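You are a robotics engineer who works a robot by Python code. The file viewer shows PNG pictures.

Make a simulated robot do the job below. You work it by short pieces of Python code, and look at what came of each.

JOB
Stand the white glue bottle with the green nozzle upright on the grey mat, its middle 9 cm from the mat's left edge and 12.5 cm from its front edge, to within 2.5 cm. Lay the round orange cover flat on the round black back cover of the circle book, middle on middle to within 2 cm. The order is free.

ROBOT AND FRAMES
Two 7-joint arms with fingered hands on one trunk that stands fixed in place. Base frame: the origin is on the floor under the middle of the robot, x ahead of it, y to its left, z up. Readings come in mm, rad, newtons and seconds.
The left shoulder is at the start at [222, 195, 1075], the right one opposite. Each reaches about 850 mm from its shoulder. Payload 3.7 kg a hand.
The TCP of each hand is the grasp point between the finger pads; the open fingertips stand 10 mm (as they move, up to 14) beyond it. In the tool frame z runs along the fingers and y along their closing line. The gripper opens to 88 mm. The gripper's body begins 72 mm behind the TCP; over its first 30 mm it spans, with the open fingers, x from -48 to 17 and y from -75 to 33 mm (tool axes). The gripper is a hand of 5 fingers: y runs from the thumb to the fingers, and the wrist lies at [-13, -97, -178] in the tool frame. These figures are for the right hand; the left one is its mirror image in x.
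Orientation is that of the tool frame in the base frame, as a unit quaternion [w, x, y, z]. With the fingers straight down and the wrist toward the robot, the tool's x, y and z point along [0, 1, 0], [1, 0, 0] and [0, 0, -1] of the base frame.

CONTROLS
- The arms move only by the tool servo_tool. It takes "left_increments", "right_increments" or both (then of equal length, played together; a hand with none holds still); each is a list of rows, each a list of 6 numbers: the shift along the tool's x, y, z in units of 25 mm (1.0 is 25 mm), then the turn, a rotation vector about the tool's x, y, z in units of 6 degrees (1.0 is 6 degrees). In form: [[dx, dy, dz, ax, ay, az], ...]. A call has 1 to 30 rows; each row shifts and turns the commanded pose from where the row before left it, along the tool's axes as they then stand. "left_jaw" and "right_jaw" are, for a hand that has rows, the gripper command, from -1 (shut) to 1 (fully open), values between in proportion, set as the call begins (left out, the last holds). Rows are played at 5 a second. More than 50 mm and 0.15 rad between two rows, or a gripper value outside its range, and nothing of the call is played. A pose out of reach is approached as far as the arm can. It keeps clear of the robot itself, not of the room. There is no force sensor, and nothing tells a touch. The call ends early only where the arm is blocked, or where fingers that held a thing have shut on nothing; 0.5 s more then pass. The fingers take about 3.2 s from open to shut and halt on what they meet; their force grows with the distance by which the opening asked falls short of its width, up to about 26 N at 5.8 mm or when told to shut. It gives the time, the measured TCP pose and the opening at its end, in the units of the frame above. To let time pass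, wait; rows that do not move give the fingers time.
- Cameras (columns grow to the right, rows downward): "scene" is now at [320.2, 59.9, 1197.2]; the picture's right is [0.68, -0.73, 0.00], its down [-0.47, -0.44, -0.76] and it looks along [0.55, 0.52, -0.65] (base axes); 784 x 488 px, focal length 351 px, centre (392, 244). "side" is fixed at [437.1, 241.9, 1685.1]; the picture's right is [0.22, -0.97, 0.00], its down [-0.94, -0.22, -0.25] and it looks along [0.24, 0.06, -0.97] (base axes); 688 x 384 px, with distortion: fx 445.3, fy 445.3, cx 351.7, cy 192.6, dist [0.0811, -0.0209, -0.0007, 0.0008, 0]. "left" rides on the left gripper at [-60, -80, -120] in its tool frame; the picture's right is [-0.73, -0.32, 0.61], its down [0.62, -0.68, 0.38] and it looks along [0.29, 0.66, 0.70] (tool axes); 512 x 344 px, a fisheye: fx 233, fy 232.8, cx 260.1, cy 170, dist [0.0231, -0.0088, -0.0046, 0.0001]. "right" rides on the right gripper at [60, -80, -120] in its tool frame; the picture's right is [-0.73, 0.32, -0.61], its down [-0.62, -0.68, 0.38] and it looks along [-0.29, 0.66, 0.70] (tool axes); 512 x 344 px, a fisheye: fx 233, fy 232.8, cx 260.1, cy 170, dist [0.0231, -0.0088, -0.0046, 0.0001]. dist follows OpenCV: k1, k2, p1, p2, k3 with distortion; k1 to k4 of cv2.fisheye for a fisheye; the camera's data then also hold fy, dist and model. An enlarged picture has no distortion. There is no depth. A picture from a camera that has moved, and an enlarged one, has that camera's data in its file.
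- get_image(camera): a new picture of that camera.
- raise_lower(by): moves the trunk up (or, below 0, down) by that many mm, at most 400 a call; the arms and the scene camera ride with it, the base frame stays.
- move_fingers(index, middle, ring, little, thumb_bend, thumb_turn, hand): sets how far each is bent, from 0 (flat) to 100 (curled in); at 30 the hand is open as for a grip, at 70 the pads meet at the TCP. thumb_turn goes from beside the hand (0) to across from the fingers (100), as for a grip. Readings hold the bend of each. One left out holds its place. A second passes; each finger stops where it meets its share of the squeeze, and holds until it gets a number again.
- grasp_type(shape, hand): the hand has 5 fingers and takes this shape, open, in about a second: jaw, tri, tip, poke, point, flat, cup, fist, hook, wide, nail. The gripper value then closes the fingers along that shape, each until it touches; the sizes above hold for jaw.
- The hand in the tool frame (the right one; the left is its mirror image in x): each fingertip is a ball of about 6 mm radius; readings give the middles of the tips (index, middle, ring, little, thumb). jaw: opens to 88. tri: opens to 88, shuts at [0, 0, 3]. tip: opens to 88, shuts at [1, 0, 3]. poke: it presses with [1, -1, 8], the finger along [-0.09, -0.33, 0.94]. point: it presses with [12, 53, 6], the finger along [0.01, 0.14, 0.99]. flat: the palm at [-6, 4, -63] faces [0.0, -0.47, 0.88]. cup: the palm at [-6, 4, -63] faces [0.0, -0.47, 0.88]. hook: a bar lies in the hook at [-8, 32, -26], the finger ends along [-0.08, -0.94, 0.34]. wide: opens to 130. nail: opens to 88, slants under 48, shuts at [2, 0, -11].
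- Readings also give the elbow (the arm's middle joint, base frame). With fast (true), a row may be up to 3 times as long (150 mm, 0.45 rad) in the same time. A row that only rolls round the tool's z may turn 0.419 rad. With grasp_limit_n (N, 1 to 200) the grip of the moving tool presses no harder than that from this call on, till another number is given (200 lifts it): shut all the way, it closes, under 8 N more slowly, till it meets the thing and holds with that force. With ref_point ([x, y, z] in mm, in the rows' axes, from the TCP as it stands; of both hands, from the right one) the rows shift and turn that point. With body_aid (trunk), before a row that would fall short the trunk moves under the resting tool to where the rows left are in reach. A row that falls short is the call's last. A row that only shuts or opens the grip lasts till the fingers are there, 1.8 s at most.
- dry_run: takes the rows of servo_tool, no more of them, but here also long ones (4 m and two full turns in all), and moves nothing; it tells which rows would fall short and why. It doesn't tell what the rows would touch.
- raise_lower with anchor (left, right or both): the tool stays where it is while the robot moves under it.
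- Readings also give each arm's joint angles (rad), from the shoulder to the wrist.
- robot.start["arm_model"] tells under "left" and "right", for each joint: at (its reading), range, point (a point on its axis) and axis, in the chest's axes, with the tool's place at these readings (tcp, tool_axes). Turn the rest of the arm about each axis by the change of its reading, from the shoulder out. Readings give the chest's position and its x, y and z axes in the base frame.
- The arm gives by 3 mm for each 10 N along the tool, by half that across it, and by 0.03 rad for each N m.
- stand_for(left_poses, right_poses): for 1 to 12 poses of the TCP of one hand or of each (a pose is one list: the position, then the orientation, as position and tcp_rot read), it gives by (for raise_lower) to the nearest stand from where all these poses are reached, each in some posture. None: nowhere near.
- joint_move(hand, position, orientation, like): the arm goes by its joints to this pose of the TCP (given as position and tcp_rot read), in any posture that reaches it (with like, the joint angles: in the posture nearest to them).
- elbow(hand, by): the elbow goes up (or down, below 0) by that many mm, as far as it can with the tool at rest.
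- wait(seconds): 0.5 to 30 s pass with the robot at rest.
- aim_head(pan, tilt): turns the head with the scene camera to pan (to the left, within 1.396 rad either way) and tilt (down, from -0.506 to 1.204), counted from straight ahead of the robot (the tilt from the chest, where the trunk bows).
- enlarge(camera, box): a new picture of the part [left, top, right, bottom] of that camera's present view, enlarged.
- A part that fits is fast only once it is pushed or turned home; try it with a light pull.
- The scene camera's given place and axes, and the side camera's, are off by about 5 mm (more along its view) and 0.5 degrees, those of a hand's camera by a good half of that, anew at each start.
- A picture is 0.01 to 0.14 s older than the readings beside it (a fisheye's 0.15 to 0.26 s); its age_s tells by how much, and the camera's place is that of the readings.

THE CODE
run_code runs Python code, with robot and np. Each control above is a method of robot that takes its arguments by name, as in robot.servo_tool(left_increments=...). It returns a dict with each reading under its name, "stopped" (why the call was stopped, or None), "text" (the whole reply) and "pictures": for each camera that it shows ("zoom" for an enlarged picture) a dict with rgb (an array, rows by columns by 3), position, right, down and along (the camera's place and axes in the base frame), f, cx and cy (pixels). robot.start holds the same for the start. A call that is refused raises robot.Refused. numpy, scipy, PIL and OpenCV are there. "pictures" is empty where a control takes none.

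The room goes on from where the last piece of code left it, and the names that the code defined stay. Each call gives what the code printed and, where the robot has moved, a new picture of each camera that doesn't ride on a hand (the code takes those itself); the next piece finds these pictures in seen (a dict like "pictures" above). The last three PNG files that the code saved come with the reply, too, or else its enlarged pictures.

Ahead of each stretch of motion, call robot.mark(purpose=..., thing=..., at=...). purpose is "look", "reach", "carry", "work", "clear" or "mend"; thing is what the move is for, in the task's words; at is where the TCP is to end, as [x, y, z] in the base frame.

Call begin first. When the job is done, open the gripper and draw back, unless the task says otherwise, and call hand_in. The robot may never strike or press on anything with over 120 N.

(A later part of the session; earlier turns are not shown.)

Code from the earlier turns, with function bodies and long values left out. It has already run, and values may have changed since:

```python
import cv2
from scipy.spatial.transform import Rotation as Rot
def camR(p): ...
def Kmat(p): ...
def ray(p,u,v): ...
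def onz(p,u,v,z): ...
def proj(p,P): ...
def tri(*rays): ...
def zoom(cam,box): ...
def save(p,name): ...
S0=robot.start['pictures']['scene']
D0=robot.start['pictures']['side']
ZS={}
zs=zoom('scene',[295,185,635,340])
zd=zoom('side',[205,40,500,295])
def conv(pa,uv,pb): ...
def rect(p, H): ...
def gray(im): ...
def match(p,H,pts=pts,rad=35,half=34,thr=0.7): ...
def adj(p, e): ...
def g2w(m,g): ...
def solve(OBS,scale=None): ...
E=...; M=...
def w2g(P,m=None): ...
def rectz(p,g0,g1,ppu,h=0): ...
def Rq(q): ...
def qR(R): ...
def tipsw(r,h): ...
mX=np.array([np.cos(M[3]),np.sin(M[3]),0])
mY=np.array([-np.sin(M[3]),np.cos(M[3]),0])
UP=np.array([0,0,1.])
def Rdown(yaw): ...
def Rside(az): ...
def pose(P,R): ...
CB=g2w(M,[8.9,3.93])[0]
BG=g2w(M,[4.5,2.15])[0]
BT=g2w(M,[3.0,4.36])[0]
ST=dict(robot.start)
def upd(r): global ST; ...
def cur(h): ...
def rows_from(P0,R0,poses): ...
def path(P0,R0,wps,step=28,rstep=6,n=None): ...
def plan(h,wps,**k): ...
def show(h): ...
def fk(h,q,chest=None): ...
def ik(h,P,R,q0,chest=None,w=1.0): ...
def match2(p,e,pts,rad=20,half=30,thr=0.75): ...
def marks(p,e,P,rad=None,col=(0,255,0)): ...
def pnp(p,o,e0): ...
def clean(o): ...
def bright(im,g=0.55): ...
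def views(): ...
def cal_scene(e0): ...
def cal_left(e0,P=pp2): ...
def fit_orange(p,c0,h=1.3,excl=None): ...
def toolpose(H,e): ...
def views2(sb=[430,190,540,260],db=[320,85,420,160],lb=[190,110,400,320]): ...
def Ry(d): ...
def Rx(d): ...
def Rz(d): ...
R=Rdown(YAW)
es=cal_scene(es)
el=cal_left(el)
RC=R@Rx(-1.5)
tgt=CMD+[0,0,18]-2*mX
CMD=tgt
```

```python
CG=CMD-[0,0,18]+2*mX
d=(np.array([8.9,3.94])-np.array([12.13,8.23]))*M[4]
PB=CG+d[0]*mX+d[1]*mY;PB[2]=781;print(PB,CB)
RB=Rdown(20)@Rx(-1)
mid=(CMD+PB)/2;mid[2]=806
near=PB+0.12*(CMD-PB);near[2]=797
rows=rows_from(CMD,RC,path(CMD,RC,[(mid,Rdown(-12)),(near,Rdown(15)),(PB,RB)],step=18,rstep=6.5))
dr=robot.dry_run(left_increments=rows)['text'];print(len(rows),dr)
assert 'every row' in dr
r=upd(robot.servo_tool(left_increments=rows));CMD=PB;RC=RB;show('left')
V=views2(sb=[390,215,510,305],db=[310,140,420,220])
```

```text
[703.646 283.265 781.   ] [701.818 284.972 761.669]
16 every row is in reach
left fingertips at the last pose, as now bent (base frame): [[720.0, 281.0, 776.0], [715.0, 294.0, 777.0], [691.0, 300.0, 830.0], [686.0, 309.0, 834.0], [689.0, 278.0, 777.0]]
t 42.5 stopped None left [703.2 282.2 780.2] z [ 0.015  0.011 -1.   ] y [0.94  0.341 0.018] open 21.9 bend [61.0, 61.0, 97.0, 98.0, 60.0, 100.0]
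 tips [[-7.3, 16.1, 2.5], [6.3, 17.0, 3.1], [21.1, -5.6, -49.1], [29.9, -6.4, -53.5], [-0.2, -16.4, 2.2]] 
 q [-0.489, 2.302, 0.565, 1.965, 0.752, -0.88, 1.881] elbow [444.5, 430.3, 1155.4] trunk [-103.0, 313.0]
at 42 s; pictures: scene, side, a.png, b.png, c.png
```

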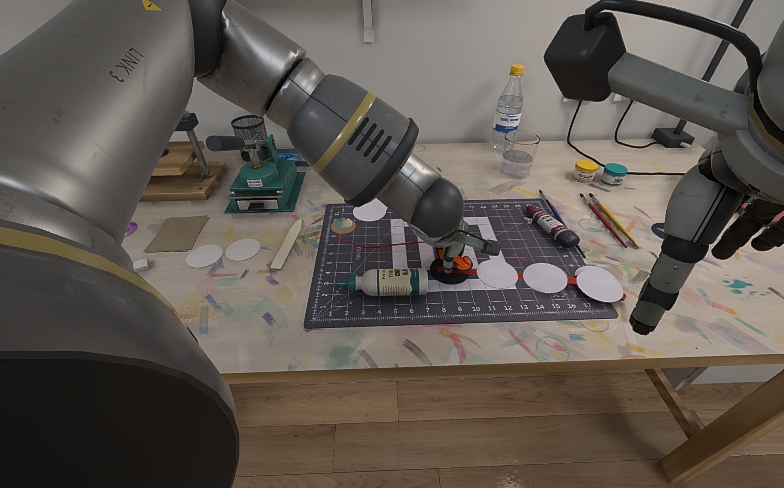

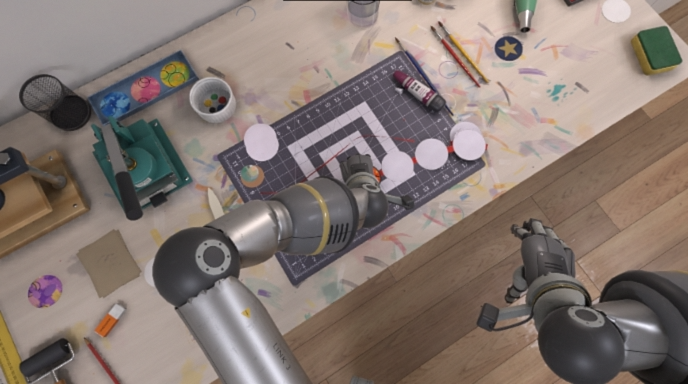

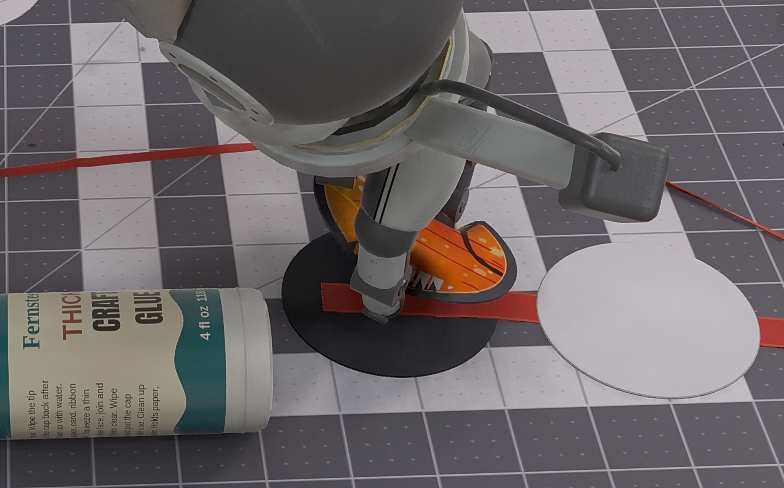

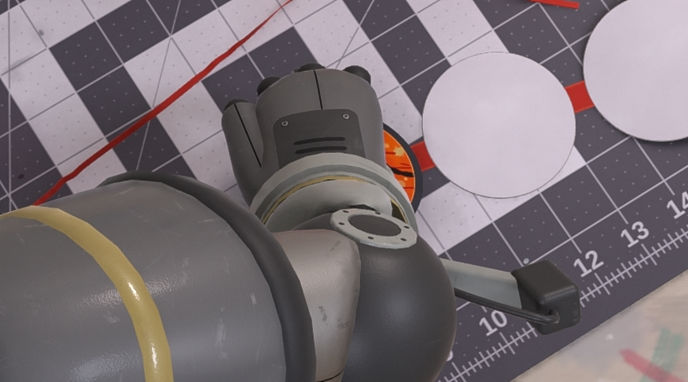

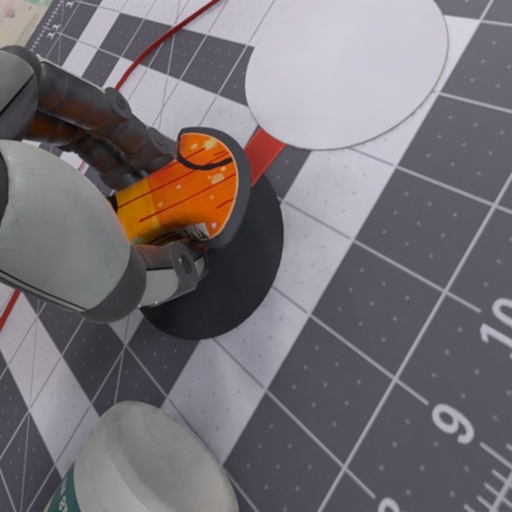

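```python
H=robot.get_image(camera='left')['pictures']['left']
pp3=[(x,1) for x in range(7,16)]+[(x,0.4) for x in range(7,16)]+[(8,2),(9,2),(10,2),(11,1.7),(13,6),(14,6),(15,6),(14,8),(15,8),(10,9),(9,9),(11,10),(13,10),(14,9)]
o=match2(H,el,pp3,thr=0.8);el,m=pnp(H,o,el);print(len(o),m,'tcp',w2g(toolpose(H,el)))
# black cover's centre from the start pictures
for p,e in ((zs,E['scene']),(zd,E['side'])):
    im=rectz(adj(p,e),(7,2),(11,6),150,1.0);g=cv2.GaussianBlur(gray(im),(0,0),1.5)
    mk=(g<(48 if p is zs else 68)).astype(np.uint8);mk[:,:60]=0;mk=cv2.morphologyEx(mk,cv2.MORPH_OPEN,np.ones((25,25),np.uint8))
    ys,xs=np.nonzero(mk);(cx,cy),rr=cv2.minEnclosingCircle(np.c_[xs,ys].astype(np.float32));print(7+cx/150,6-cy/150,rr/150*M[4])
```

```text
25 0.04682648237397302 tcp [[ 8.96   4.    18.056]]
8.874426879882812 3.945287882486979 35.53069351515237
8.826917317708332 3.942740681966146 36.52944912858424
at 42 s; pictures: none, as the robot has not moved
```

```python
tgt=CMD-1.8*mX-1.5*mY+[0,0,-6.5]
r=upd(robot.servo_tool(left_increments=rows_from(CMD,RC,path(CMD,RC,[(tgt,RC)],n=3))));CMD=tgt
robot.mark(purpose='clear',thing='round orange cover',at=[float(x) for x in CMD])
r=upd(robot.servo_tool(left_increments=[[0]*6]*2,left_jaw=76/44-1));show('left')
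V=views2(sb=[390,215,510,305],db=[310,140,420,220])
```

```text
t 44.7 stopped None left [700.5 282.4 772.5] z [ 0.015  0.011 -1.   ] y [0.94  0.341 0.018] open 78.1 bend [35.0, 36.0, 95.0, 97.0, 33.0, 98.0]
 tips [[-8.6, 43.3, 2.1], [7.0, 44.2, 3.0], [20.8, -6.5, -45.3], [31.2, -5.3, -52.1], [1.0, -44.2, 3.3]] 
 q [-0.508, 2.3, 0.567, 1.965, 0.73, -0.88, 1.897] elbow [446.4, 432.4, 1150.8] trunk [-103.0, 313.0]
at 45 s; pictures: scene, side, a.png, b.png, c.png
```

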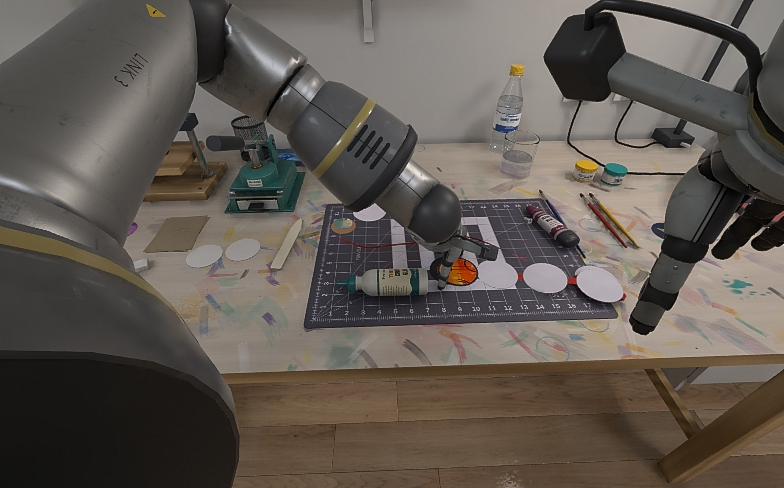

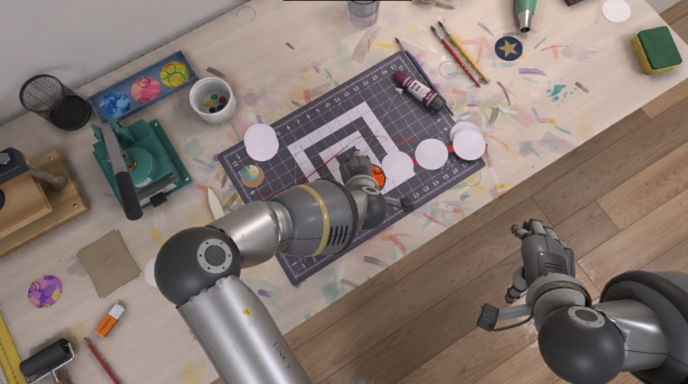

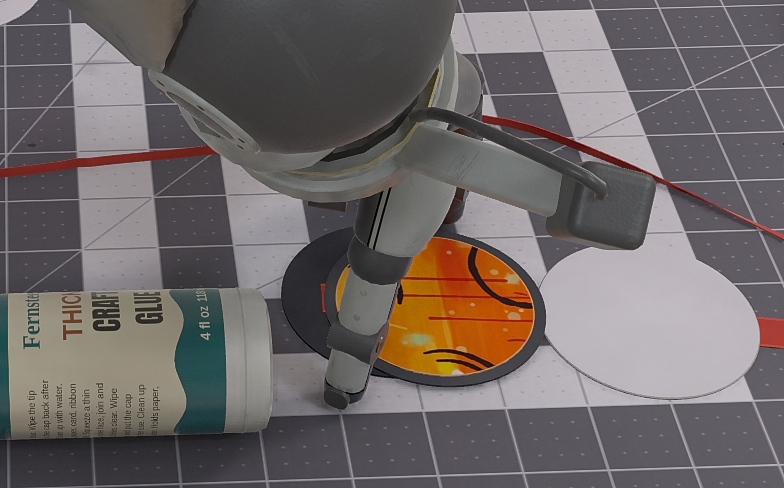

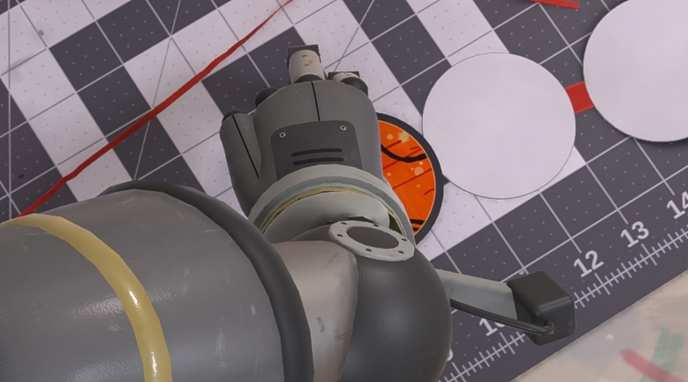

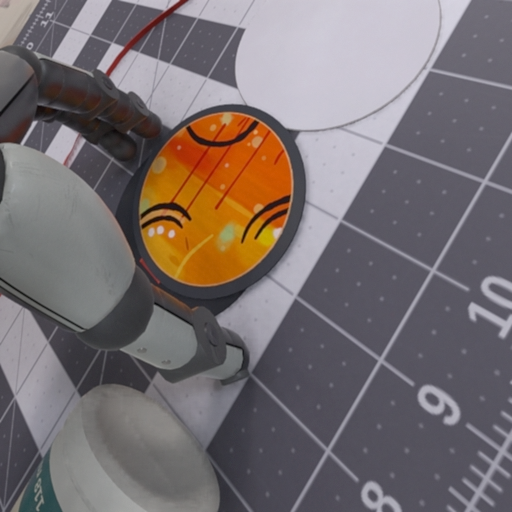

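```python
def cal_left3(e0):
    H=robot.get_image(camera='left')['pictures']['left'];o=match2(H,e0,pp3,thr=0.8);e,m=pnp(H,o,e0);print(len(o),m,'tcp',w2g(toolpose(H,e)));return e
el=cal_left3(el);es=cal_scene(es)
for h in (2,3,4,5):
    a=fit_orange(adj(V[0],es),(9.4,3.8),h);b=fit_orange(adj(V[2],el),(9.4,3.8),h);print(h,a,b,(b[0]-[8.88,3.945])*M[4])
z=zoom('scene',[452,252,510,292]);z=zoom('left',[290,140,370,200])
```

```text
21 0.07219631968118279 tcp [[ 8.839  3.881 10.293]]
2 (array([9.444, 3.762]), np.float64(31.536731714432047), np.int64(645)) (array([9.434, 3.761]), np.float64(31.642394260397772), np.int64(851)) [14.033 -4.661]
3 (array([9.432, 3.723]), np.float64(31.4439849380777), np.int64(637)) (array([9.436, 3.731]), np.float64(31.395804521899134), np.int64(823)) [14.085 -5.426]
4 (array([9.421, 3.683]), np.float64(31.36348624665931), np.int64(646)) (array([9.438, 3.701]), np.float64(31.1267198062743), np.int64(854)) [14.138 -6.189]
5 (array([9.41 , 3.644]), np.float64(31.313912480270847), np.int64(634)) (array([9.44 , 3.671]), np.float64(30.88326224219697), np.int64(847)) [14.195 -6.946]
at 45 s; pictures: 232_zoom.png, 233_zoom.png, 234_zoom.png
```

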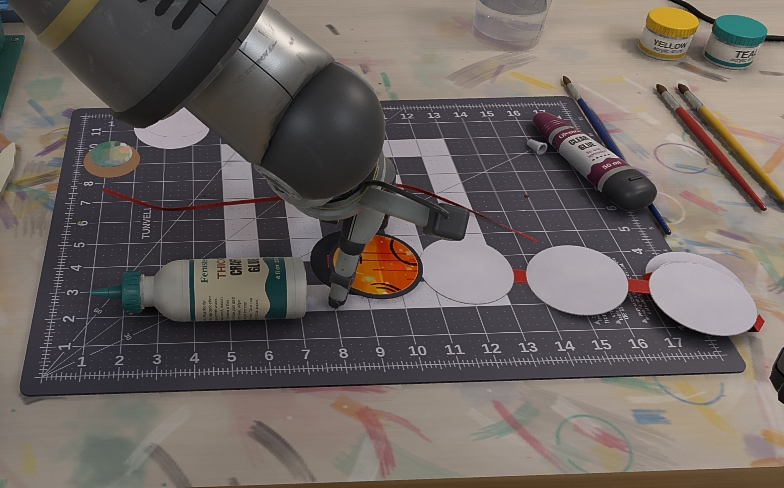

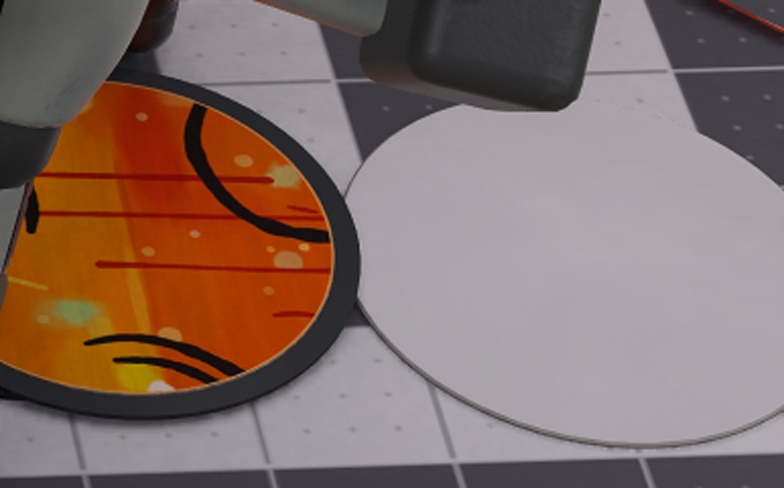

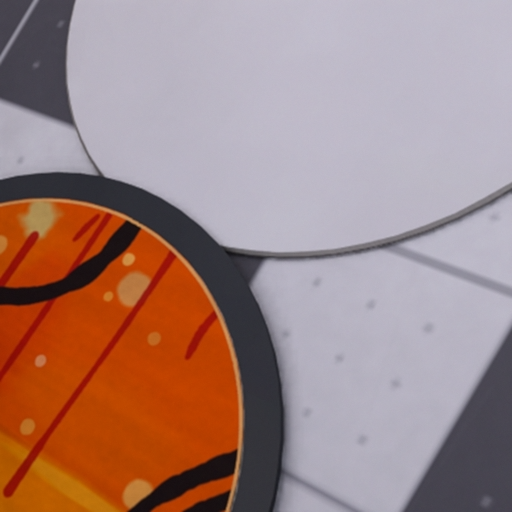

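```python
cb=np.array([8.88,3.945]);co=np.array([9.435,3.735]);ht=np.array([8.839,3.881])
def dm(g): return (g[0]*mX+g[1]*mY)*M[4]
t1=CMD+dm(co-ht)-2*RC[:,0]*[1,1,0]+[0,0,-0.7];t2=t1+dm(cb-co)
robot.mark(purpose='mend',thing='round orange cover',at=[float(x) for x in t2])
r=upd(robot.servo_tool(left_increments=rows_from(CMD,RC,path(CMD,RC,[(t1,RC)],n=3))));CMD=t1
r=upd(robot.servo_tool(left_increments=[[0]*6]*3+rows_from(CMD,RC,path(CMD,RC,[(t2,RC)],n=5)),left_jaw=65/44-1,grasp_limit_n=2));CMD=t2;show('left')
V=views2(sb=[390,215,510,305],db=[310,140,420,220])
```

```text
t 48.6 stopped None left [703.1 281.6 774.3] z [ 0.012  0.011 -1.   ] y [0.94  0.341 0.015] open 65.5 bend [42.0, 42.0, 97.0, 98.0, 39.0, 98.0]
 tips [[-7.0, 36.4, 3.0], [6.8, 36.6, 3.6], [20.9, -5.2, -49.6], [31.0, -6.7, -54.5], [0.2, -39.2, 3.6]] 
 q [-0.515, 2.306, 0.571, 1.955, 0.735, -0.876, 1.895] elbow [446.2, 432.4, 1148.3] trunk [-103.0, 313.0]
at 49 s; pictures: scene, side, a.png, b.png, c.png
```

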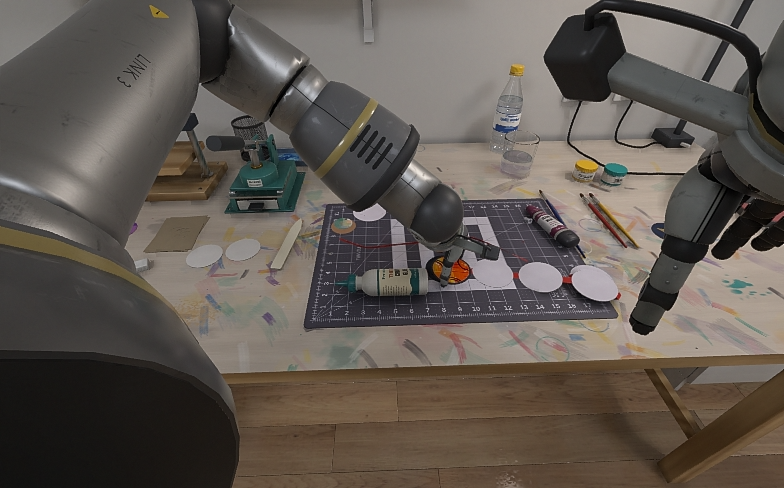

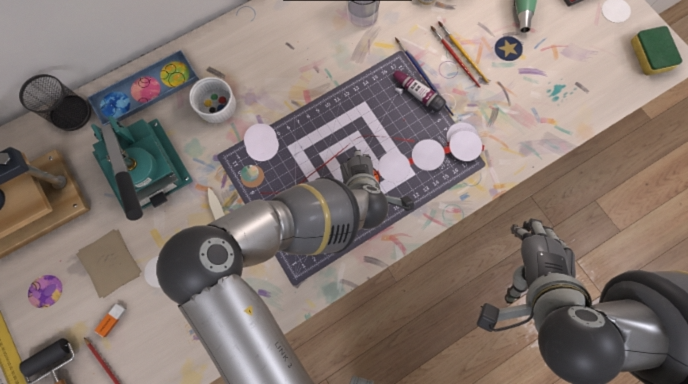

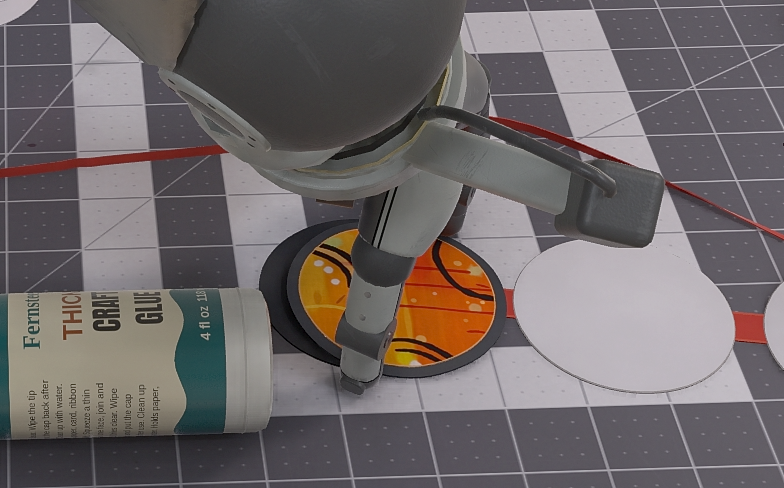

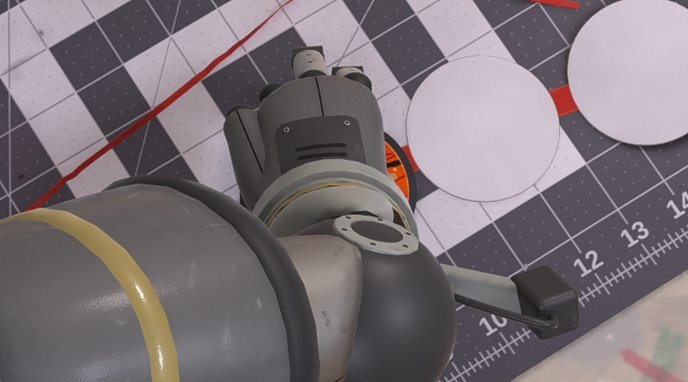

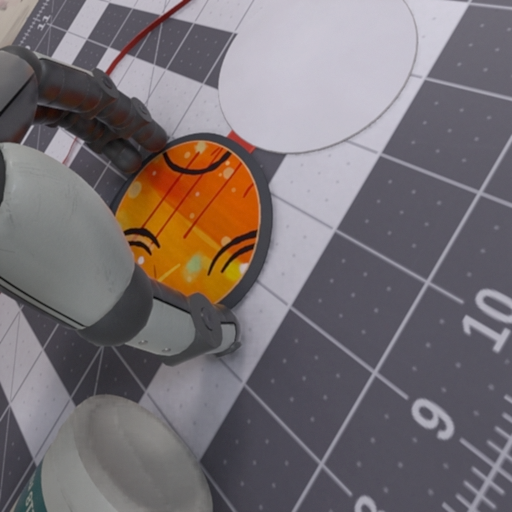

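```python
robot.mark(purpose='clear',thing='round orange cover',at=[420,470,1020])
r=upd(robot.servo_tool(left_increments=[[0]*6],left_jaw=77/44-1));show('left')
V=views2(sb=[390,215,510,305],db=[310,140,420,220])
el=cal_left3(el);es=cal_scene(es)
print(fit_orange(adj(V[0],es),(9,3.8),2.8),fit_orange(adj(V[2],el),(9,3.8),2.8))
save(rectz(adj(V[0],es),(6.5,2),(11.5,6),150,1.5),'b.png')
```

```text
t 49.4 stopped None left [703.2 281.6 774.3] z [ 0.015  0.011 -1.   ] y [0.94  0.341 0.018] open 78.4 bend [35.0, 35.0, 95.0, 96.0, 33.0, 98.0]
 tips [[-7.5, 43.9, 2.8], [6.6, 43.9, 4.5], [21.0, -5.6, -47.3], [30.4, -6.7, -51.2], [0.3, -45.0, 3.1]] 
 q [-0.515, 2.306, 0.571, 1.955, 0.735, -0.878, 1.895] elbow [446.2, 432.4, 1148.3] trunk [-103.0, 313.0]
21 0.05180095992764677 tcp [[8.934 3.934 9.698]]
(array([8.972, 3.916]), np.float64(31.44106402463023), np.int64(641)) (array([8.974, 3.919]), np.float64(31.36384820021302), np.int64(540))
at 49 s; pictures: scene, side, a.png, c.png, b.png
```

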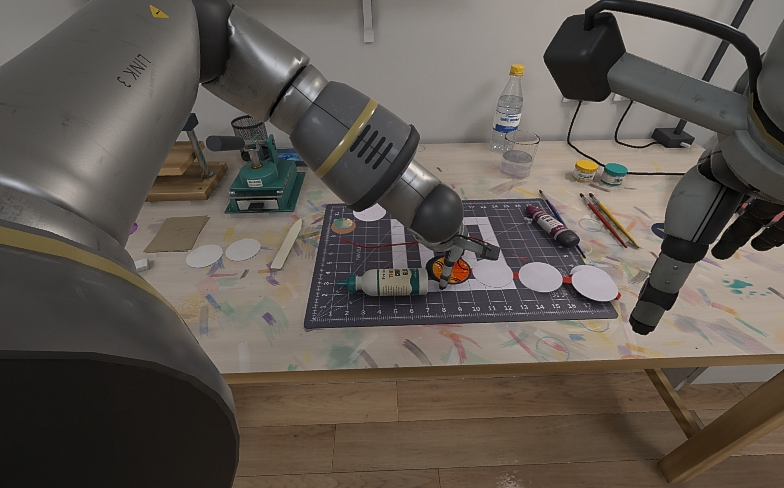

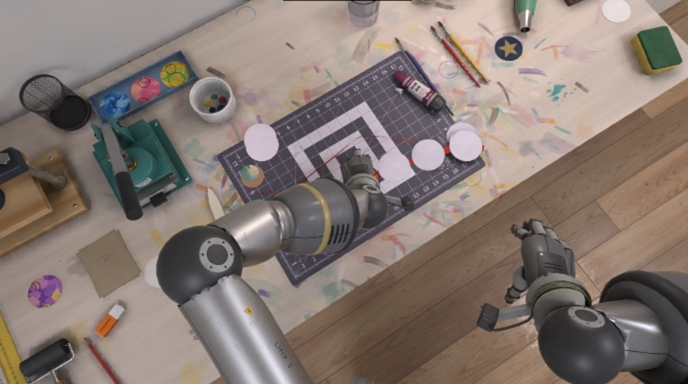

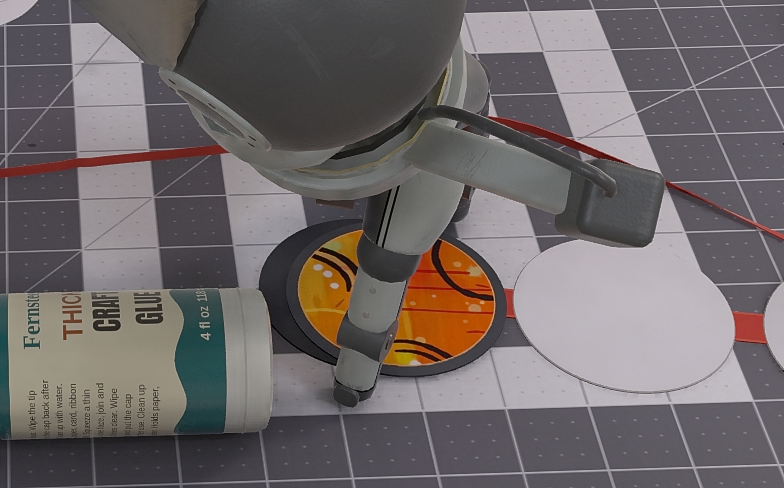

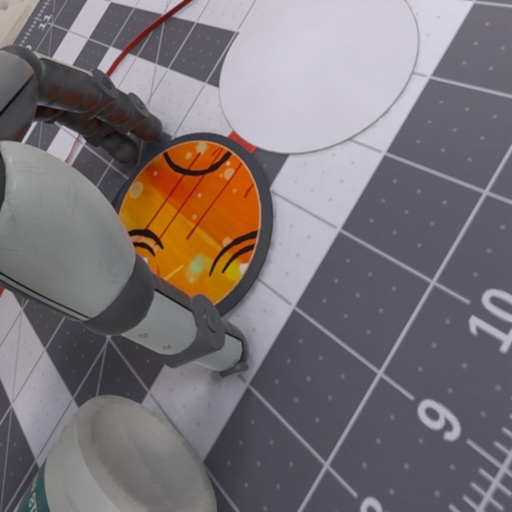

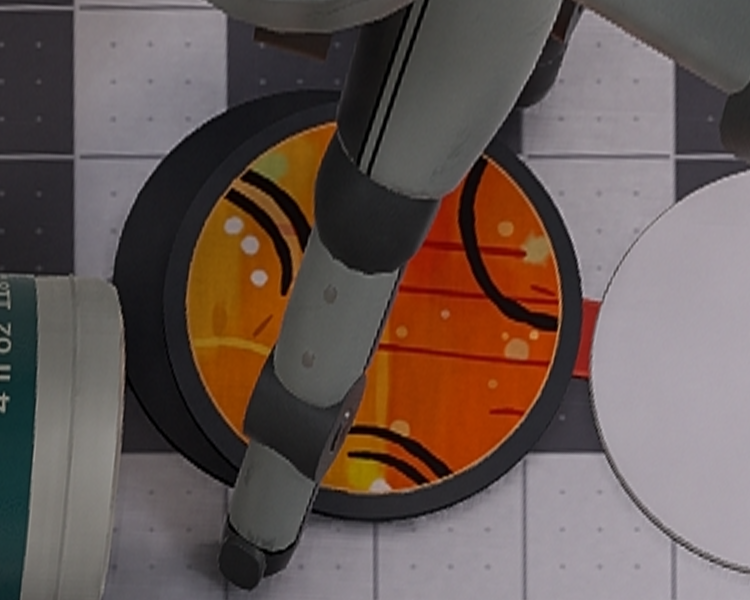

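```python
print('handle',tri(ray(adj(S0,E['scene']),213,143),ray(adj(D0,E['side']),134,215)))
print('edge',w2g(onz(adj(D0,E['side']),400,285,760)),w2g(onz(adj(S0,E['scene']),450,366,760)))
PK=np.array([450,530,1040.])
for yaw in (20,0):
    rows=rows_from(CMD,RC,path(CMD,RC,[(CMD+[-8,8,70],RC),(PK,Rdown(yaw))],step=30))
    print(len(rows),robot.dry_run(left_increments=rows)['text'])
for az in (90,105,120):
  for tilt in (0,10):
    print('place',az,tilt,robot.stand_for(right_poses=[pose(BG+[0,0,20],Rdown(45)),pose(BT+[0,0,66],Rside(az)@Ry(-tilt)),pose(BT+[0,0,100],Rside(az)@Ry(-tilt))])['text'])
for az in (90,105,120,135):
    q,e=ik('right',BT+[0,0,66],Rside(az),np.array(ST['right_joint angles']));print(az,q,e)
```

```text
handle (array([504.1  , 627.067, 959.723]), [0.01701731167379343, 0.017017311673840282])
edge [[ 6.77  -4.955 -1.669]] [[ 7.803 -3.255 -1.669]]
21 every row is in reach
left fingertips at the last pose, as now bent (base frame): [[494.0, 536.0, 1037.0], [489.0, 550.0, 1037.0], [439.0, 547.0, 1087.0], [434.0, 554.0, 1092.0], [408.0, 513.0, 1037.0]]
21 every row is in reach
left fingertips at the last pose, as now bent (base frame): [[494.0, 521.0, 1037.0], [494.0, 536.0, 1037.0], [446.0, 550.0, 1087.0], [444.0, 559.0, 1092.0], [405.0, 529.0, 1037.0]]
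place 90 0 by: None
place 90 10 by: None
place 105 0 by: None
place 105 10 by: None
place 120 0 by: None
place 120 10 by: None
90 [ 0.969 -0.401 -0.891  1.179 -2.862  0.116 -1.82 ] 14.4534636167345
105 [ 1.3   -0.276 -1.219  1.083 -2.333  0.014 -1.842] 0.023108664195470776
120 [ 1.73  -0.304 -1.811  0.853 -2.361 -0.395 -1.107] 0.05374949656564007
135 [ 1.371 -0.401 -0.88   0.807 -1.362  0.75  -3.002] 29.202934037417048
at 49 s; pictures: scene, side
```

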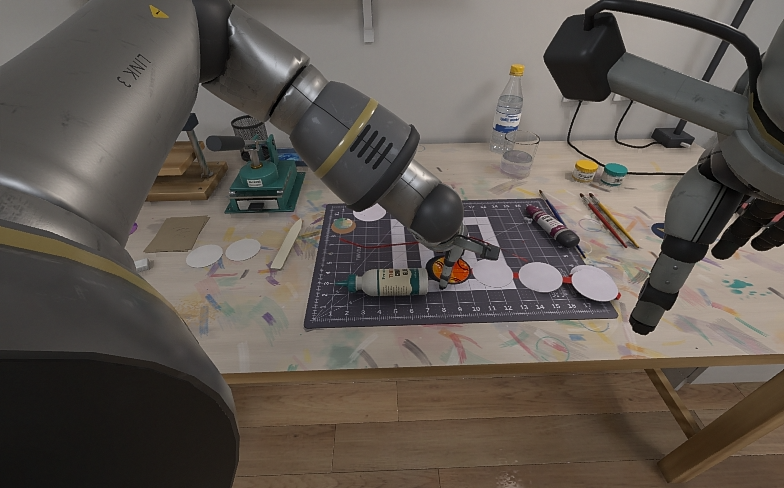

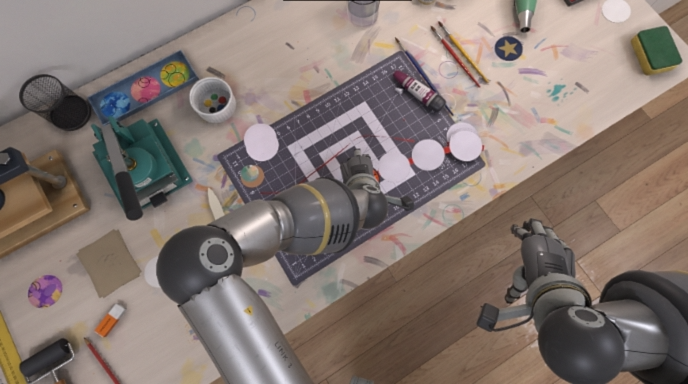

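```python
from scipy.spatial.transform import Slerp
def RsideL(az):
    z=np.array([np.cos(np.radians(az)),np.sin(np.radians(az)),0]);return np.c_[-UP,np.cross(z,-UP),z]
def slerp(A,B,t): return A@Rot.from_rotvec(t*Rot.from_matrix(A.T@B).as_rotvec()).as_matrix()
RG=Rdown(np.degrees(M[3])-90)
pre=[(CMD+[0,0,70],RC),((CMD+BG)/2+[0,0,100],Rdown(-57)),(BG+[0,0,100],RG),(BG+[0,0,22],RG),(BG+[0,0,80],RG)]
print(robot.dry_run(left_increments=rows_from(CMD,RC,pre))['text'])
for az in (60,45,30,15,0,-20,-40):
    RP=RsideL(az)
    w=pre+[((BG+BT)/2+[0,0,110],slerp(RG,RP,.5)),(BT+[0,0,100],RP),(BT+[0,0,66],RP),(BT+[0,0,76]-70*RP[:,2],RP)]
    print(az,np.degrees(Rot.from_matrix(RG.T@RP).magnitude()).round(),robot.dry_run(left_increments=rows_from(CMD,RC,w))['text'].split('left fingertips')[0])
    q=np.array(ST['left_joint angles']);P0,R0=CMD,RC
    for i,(P1,R1) in enumerate(w):
        for t in (.25,.5,.75,1): q,e=ik('left',P0+t*(P1-P0),slerp(R0,R1,t),q,w=5)
        P0,R0=P1,R1
        if i in (3,7): print('   ',q,round(e,1),fk('left',q)[2][[3,5]].round().tolist())
```

```text
every row is in reach
left fingertips at the last pose, as now bent (base frame): [[554.0, 305.0, 838.0], [564.0, 295.0, 837.0], [609.0, 319.0, 887.0], [617.0, 315.0, 892.0], [622.0, 363.0, 837.0]]
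60 112.0 left hand would fall short: row 7, 8, 9 (row 7: joint 2, 6 at its end (1 is at the shoulder); short by 12.0 mm and 0.349 rad; another posture of the arm reaches the last pose; with body_aid the robot looks for a place from which the rows are in reach)

    [-0.372  2.549  0.035  1.548 -0.112  1.14   0.478] 0.0 [[471.0, 380.0, 1199.0], [668.0, 391.0, 962.0]]
    [-0.763  2.566  0.492  1.845 -1.959  2.007  1.433] 33.7 [[510.0, 364.0, 1100.0], [589.0, 214.0, 843.0]]
45 120.0 left hand would fall short: row 7, 8, 9 (row 7: joint 2, 6 at its end (1 is at the shoulder); short by 7.0 mm and 0.262 rad; another posture of the arm reaches the last pose; with body_aid the robot looks for a place from which the rows are in reach)

    [-0.372  2.549  0.035  1.548 -0.112  1.14   0.478] 0.0 [[471.0, 380.0, 1199.0], [668.0, 391.0, 962.0]]
    [-0.748  2.566  0.405  1.98  -2.189  2.007  1.447] 23.8 [[508.0, 366.0, 1103.0], [544.0, 217.0, 835.0]]
30 129.0 left hand would fall short: row 7, 8, 9 (row 7: joint 2, 6 at its end (1 is at the shoulder); short by 2.0 mm and 0.14 rad; another posture of the arm reaches the last pose; with body_aid the robot looks for a place from which the rows are in reach)

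    [-0.372  2.549  0.035  1.548 -0.112  1.14   0.478] 0.0 [[471.0, 380.0, 1199.0], [668.0, 391.0, 962.0]]
    [-0.734  2.566  0.283  2.093 -2.449  2.007  1.469] 15.3 [[506.0, 369.0, 1105.0], [499.0, 234.0, 828.0]]
15 139.0 left hand would fall short: row 7, 8, 9 (row 7: joint 2, 6 at its end (1 is at the shoulder); short by 1.0 mm and 0.07 rad; another posture of the arm reaches the last pose; with body_aid the robot looks for a place from which the rows are in reach)

    [-0.372  2.549  0.035  1.548 -0.112  1.14   0.478] 0.0 [[471.0, 380.0, 1199.0], [668.0, 391.0, 962.0]]
    [-0.724  2.566  0.13   2.17  -2.744  2.007  1.496] 8.1 [[504.0, 373.0, 1107.0], [459.0, 262.0, 822.0]]
0 149.0 every row is in reach

    [-0.372  2.549  0.035  1.548 -0.112  1.14   0.478] 0.0 [[471.0, 380.0, 1199.0], [668.0, 391.0, 962.0]]
    [-0.714  2.566  0.073  2.203 -2.862  2.007  1.495] 31.9 [[502.0, 374.0, 1109.0], [444.0, 272.0, 824.0]]
-20 163.0 every row is in reach

    [-0.372  2.549  0.035  1.548 -0.112  1.14   0.478] 0.0 [[471.0, 380.0, 1199.0], [668.0, 391.0, 962.0]]
    [-0.675  2.566  0.088  2.252 -2.862  1.983  1.447] 99.9 [[501.0, 374.0, 1120.0], [443.0, 262.0, 838.0]]
-40 177.0 every row is in reach

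    [-0.372  2.549  0.035  1.548 -0.112  1.14   0.478] 0.0 [[471.0, 380.0, 1199.0], [668.0, 391.0, 962.0]]
    [-0.542  2.566  0.089  2.333 -2.862  1.824  1.3  ] 166.4 [[493.0, 374.0, 1157.0], [451.0, 252.0, 876.0]]
at 49 s; pictures: scene, side
```

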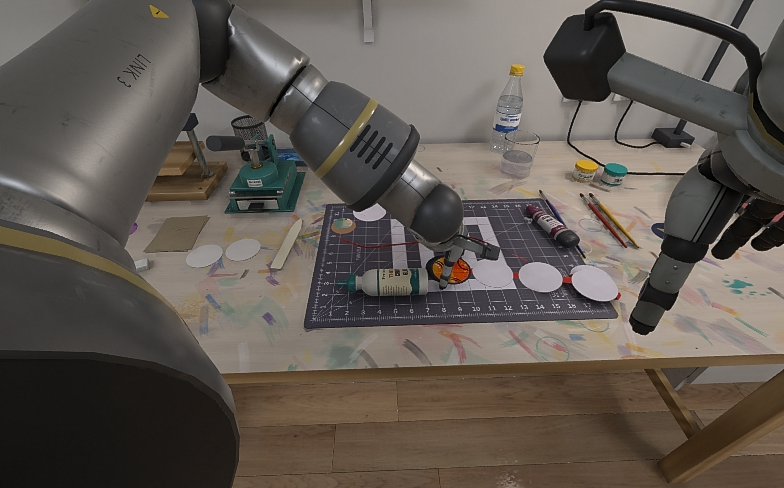

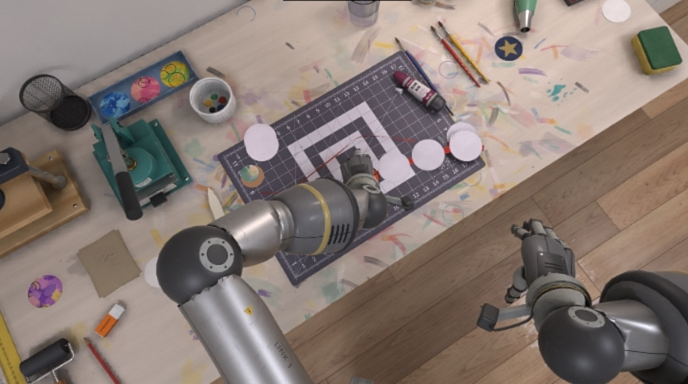

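```python
OFF=np.array([0.8,-1.0,1.6])   # command minus picture frame
HOV=BG+OFF+[0,0,72]
wps=[(CMD+[0,0,32],Rdown(17)),(CMD+0.3*(HOV-CMD)*[1,1,0]+[0,0,72],Rdown(-30)),(HOV+0.12*(CMD-HOV)*[1,1,0]+[0,0,18],Rdown(-105)),(HOV,RG)]
rows=rows_from(CMD,RC,path(CMD,RC,wps,step=16,rstep=6.6,n=30))
print(np.linalg.norm(np.array(rows)[:,3:],axis=1)*6)
dr=robot.dry_run(left_increments=rows)['text'];print(len(rows),dr)
assert 'every row' in dr
robot.mark(purpose='reach',thing='white glue bottle with the green nozzle',at=[float(x) for x in BG+OFF+[0,0,20]])
r=upd(robot.servo_tool(left_increments=rows,left_jaw=72/44-1));show('left')
if not r['stopped']: CMD,RC=HOV,RG
V=views2(sb=[320,215,490,325],db=[260,160,410,275])
```

```text
[0.442 0.79  1.152 1.54  2.69  4.065 5.372 6.49  7.303 7.701 7.589 6.944 6.759 6.833 6.869 6.869 6.833 6.759 6.649 6.503 6.319 6.099 5.843 5.549 5.219 4.853
 4.449 4.009 3.533 3.019]
30 every row is in reach
left fingertips at the last pose, as now bent (base frame): [[554.0, 304.0, 831.0], [565.0, 294.0, 831.0], [610.0, 319.0, 881.0], [617.0, 314.0, 886.0], [623.0, 362.0, 831.0]]
t 55.9 stopped None left [590.4 329.2 833.7] z [-0.005  0.004 -1.   ] y [-0.704 -0.71   0.   ] open 73.9 bend [37.0, 38.0, 95.0, 96.0, 36.0, 98.0]
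 tips [[-7.2, 41.9, 3.3], [6.9, 43.0, 2.4], [21.3, -6.3, -46.6], [30.6, -8.0, -52.6], [0.5, -43.6, 2.5]] 
 q [-0.276, 2.334, 0.276, 1.592, -0.422, 1.283, 0.773] elbow [425.3, 430.0, 1198.0] trunk [-103.0, 313.0]
at 56 s; pictures: scene, side, a.png, b.png, c.png
```

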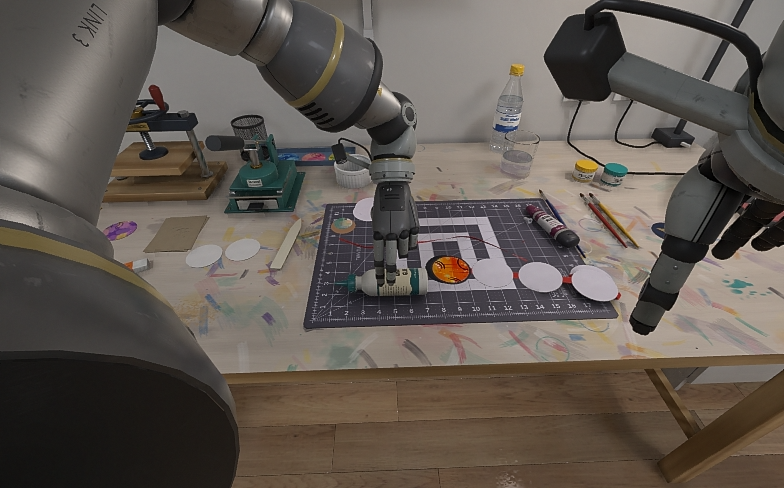

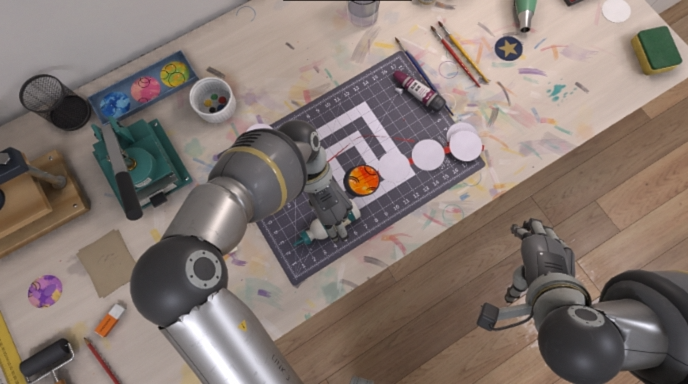

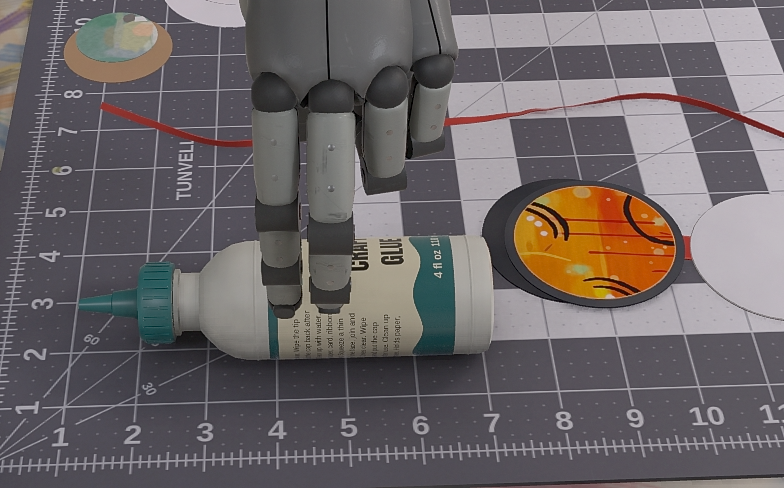

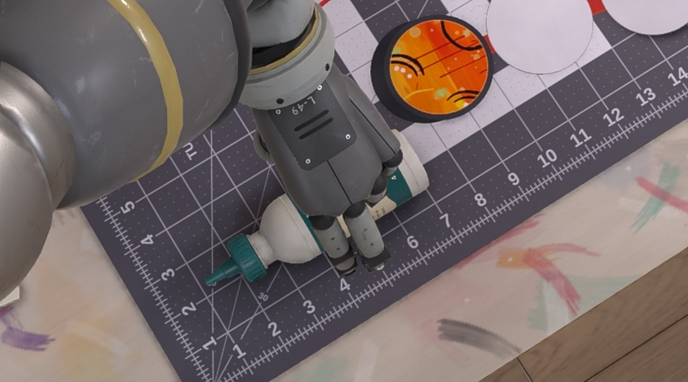

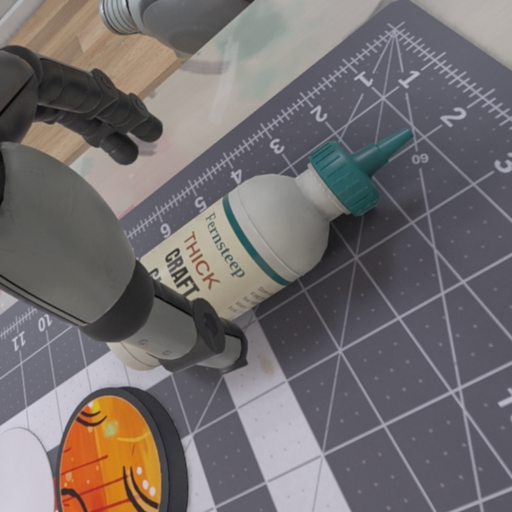

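```python
pp4=[(x,0.5) for x in range(1,7)]+[(1,1),(2,0.8),(0.5,2),(0.5,3),(0.5,4),(1,4),(2,4),(3,4),(4,4),(5,4),(1,5),(2,5),(3,5),(4,5),(5,5),(6,5),(7,5.5),(0.5,6),(1,6)]
H=robot.get_image(camera='left')['pictures']['left'];o=match2(H,el,pp4,thr=0.8);el,m=pnp(H,o,el);g=w2g(toolpose(H,el))[0];print(len(o),m,g)
assert abs(g[0]-4.5)<.3 and abs(g[1]-2.15)<.3 and abs(g[2]-72)<6
tgt=CMD+dm(np.array([4.55,2.15])-g[:2])+[0,0,20.5-g[2]];print(tgt)
r=upd(robot.servo_tool(left_increments=rows_from(CMD,RC,path(CMD,RC,[(tgt,RC)],n=6)),left_jaw=62/44-1,grasp_limit_n=12));CMD=tgt
r=upd(robot.servo_tool(left_increments=[[0]*6]*3,left_jaw=-1,grasp_limit_n=12));show('left')
V=views2(sb=[320,215,490,325],db=[260,160,410,275])
```

```text
19 0.04561674730692289 [ 4.466  2.155 71.325]
[593.175 328.95  784.444]
t 59.9 stopped None left [591.9 329.4 783.5] z [-0.004  0.002 -1.   ] y [-0.703 -0.711  0.002] open 35.1 bend [56.0, 57.0, 99.0, 100.0, 53.0, 100.0]
 tips [[-7.1, 21.1, 2.8], [7.3, 20.8, 3.1], [21.0, -5.7, -51.1], [30.8, -5.9, -56.6], [-0.7, -27.5, 3.2]] 
 q [-0.428, 2.351, 0.304, 1.543, -0.419, 1.199, 0.723] elbow [447.7, 424.2, 1167.8] trunk [-103.0, 313.0]
at 60 s; pictures: scene, side, a.png, b.png, c.png
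```

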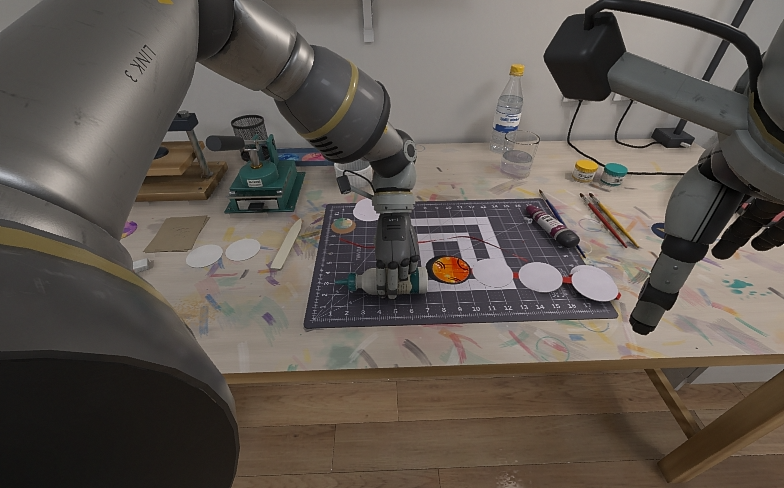

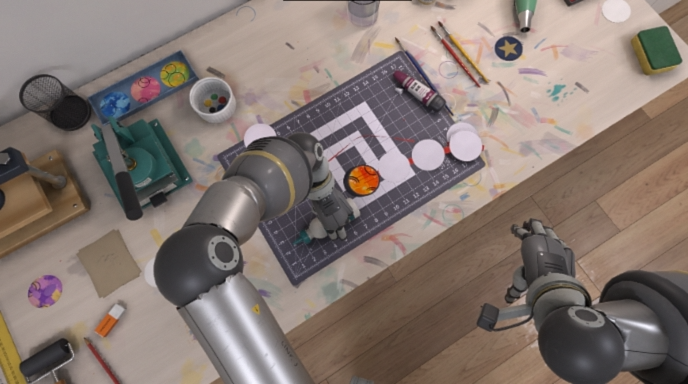

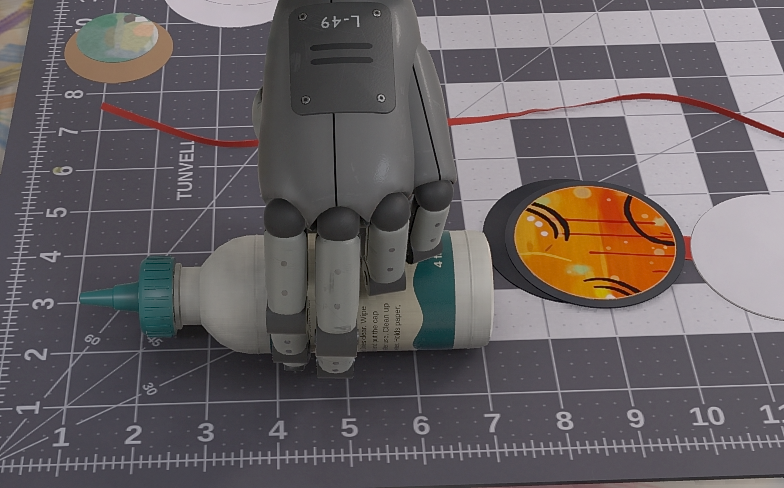

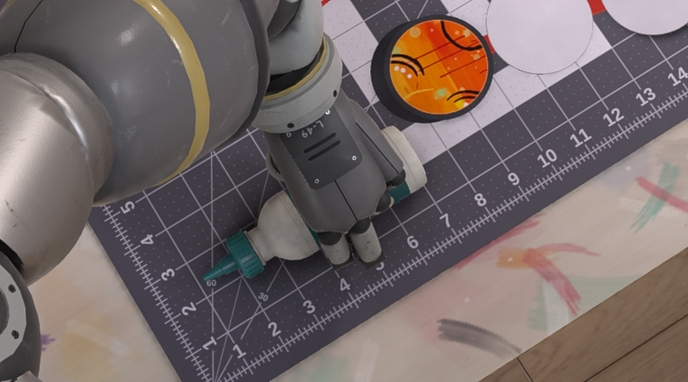

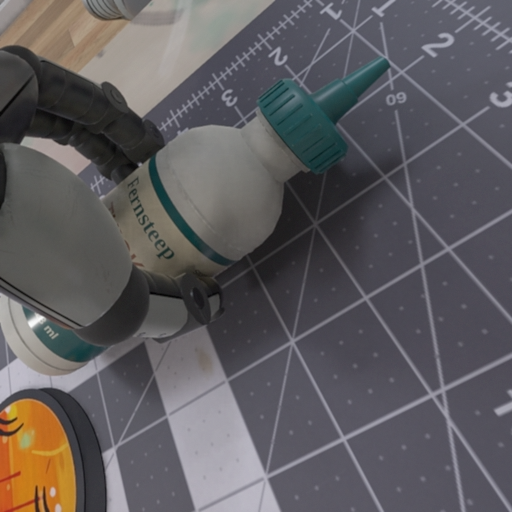

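```python
H=robot.get_image(camera='left')['pictures']['left'];o=match2(H,el,pp4,thr=0.8);el,m=pnp(H,o,el);TP=toolpose(H,el);print(len(o),m,w2g(TP));es=cal_scene(es)
tip,e=tri(ray(adj(V[0],es),81,297),ray(adj(V[1],E['side']),204,279),ray(adj(V[2],el),387,64));print(w2g(tip),e,'tool',RG.T@(tip-TP))
for uv in ((395,127),(426,182)): print(w2g(onz(adj(V[1],E['side']),*uv,M[2]+23)))
HG=V[2]
# mat's edges
for p,uv in ((ZS['FL'],(393,620-488)),(ZS['FL'],(600,726-488))): print(w2g(onz(adj(p,E['scene']),*uv,M[2])))
for az in (-10,-20,-30):
    RP=RsideL(az);END=BT+OFF+[0,0,92]
    wps=[(CMD+[0,0,45],RG),(CMD+0.35*(END-CMD)*[1,1,0]+[0,0,95],slerp(RG,RP,.35)),(CMD+0.85*(END-CMD)*[1,1,0]+[0,0,95],slerp(RG,RP,.85)),(END,RP)]
    ps=path(CMD,RC,wps,step=16,rstep=6.6,n=30);rows=rows_from(CMD,RC,ps)
    print(az,(np.linalg.norm(np.array(rows)[:,3:],axis=1)*6).max(),robot.dry_run(left_increments=rows)['text'])
    print(np.array([np.r_[P+R@[13,-97,-178],(P+R@[-60,-80,-120])[2],(P+R@[66,0,0])[2],(P+R@[-84,0,0])[2]] for P,R in ps[2::3]]).round())
z=zoom('left',[330,110,400,170])
```

```text
15 0.04914352890961027 [[ 4.539  2.136 19.184]]
[[ 1.217  2.312 20.863]] [0.8090216819279005, 1.1611923290144697, 0.6499584345831368] tool [-84.172  -4.448  -1.679]
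[[ 7.092  2.988 23.   ]]
[[ 6.998  1.416 23.   ]]
[[-0.519  0.32   0.   ]]
[[ 0.866 -0.532  0.   ]]
-10 9.122351787154368 left hand would fall short: row 25, 26, 27, 28, 29, 30 (row 25: joint 2, 5 at its end (1 is at the shoulder); short by 2.0 mm and 0.052 rad; another posture of the arm reaches the last pose; with body_aid the robot looks for a place from which the rows are in reach)
left fingertips at the last pose, as now bent (base frame): [[610.0, 417.0, 861.0], [610.0, 417.0, 847.0], [551.0, 400.0, 833.0], [546.0, 401.0, 824.0], [602.0, 369.0, 854.0]]
[[ 671.  389.  993.  935.  815.  815.]
 [ 670.  383. 1021.  963.  840.  841.]
 [ 658.  340. 1056. 1003.  857.  872.]
 [ 619.  279. 1067. 1033.  858.  903.]
 [ 572.  244. 1045. 1034.  846.  922.]
 [ 522.  231. 1008. 1021.  834.  938.]
 [ 476.  241.  963. 1001.  824.  951.]
 [ 442.  268.  922.  977.  817.  959.]
 [ 422.  302.  879.  946.  805.  954.]
 [ 412.  332.  842.  915.  789.  939.]]
-20 9.483159044314329 left hand would fall short: row 23, 24, 25, 26, 27, 28, 29, 30 (row 23: joint 2, 4, 5 at its end (1 is at the shoulder); short by 2.0 mm and 0.052 rad; another posture of the arm reaches the last pose; with body_aid the robot looks for a place from which the rows are in reach)
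left fingertips at the last pose, as now bent (base frame): [[614.0, 415.0, 861.0], [614.0, 415.0, 847.0], [553.0, 409.0, 833.0], [548.0, 410.0, 824.0], [597.0, 369.0, 854.0]]
[[ 671.  389.  994.  936.  816.  816.]
 [ 670.  382. 1023.  965.  841.  842.]
 [ 654.  338. 1059. 1005.  858.  871.]
 [ 607.  280. 1069. 1033.  860.  902.]
 [ 555.  250. 1045. 1033.  848.  920.]
 [ 502.  244. 1007. 1021.  835.  936.]
 [ 456.  261.  962. 1000.  824.  950.]
 [ 425.  295.  920.  976.  817.  959.]
 [ 409.  334.  878.  946.  805.  953.]
 [ 404.  367.  842.  915.  789.  939.]]
-30 9.843619798261217 left hand would fall short: row 22, 23, 24, 25, 26, 27, 28, 29, 30 (row 22: joint 2, 4, 5 at its end (1 is at the shoulder); short by 3.0 mm and 0.14 rad; another posture of the arm reaches the last pose; with body_aid the robot looks for a place from which the rows are in reach)
left fingertips at the last pose, as now bent (base frame): [[617.0, 413.0, 861.0], [617.0, 413.0, 847.0], [555.0, 418.0, 833.0], [551.0, 420.0, 824.0], [592.0, 371.0, 854.0]]
[[ 671.  389.  995.  937.  817.  817.]
 [ 669.  381. 1024.  966.  842.  843.]
 [ 648.  337. 1061. 1006.  860.  871.]
 [ 595.  283. 1070. 1033.  861.  900.]
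 [ 539.  259. 1046. 1032.  849.  918.]
 [ 484.  260. 1006. 1019.  836.  935.]
 [ 440.  284.  960.  998.  825.  949.]
 [ 413.  324.  918.  975.  818.  958.]
 [ 402.  367.  877.  945.  805.  953.]
 [ 402.  402.  842.  915.  789.  939.]]
at 60 s; pictures: scene, side, 280_zoom.png, 284_zoom.png
```

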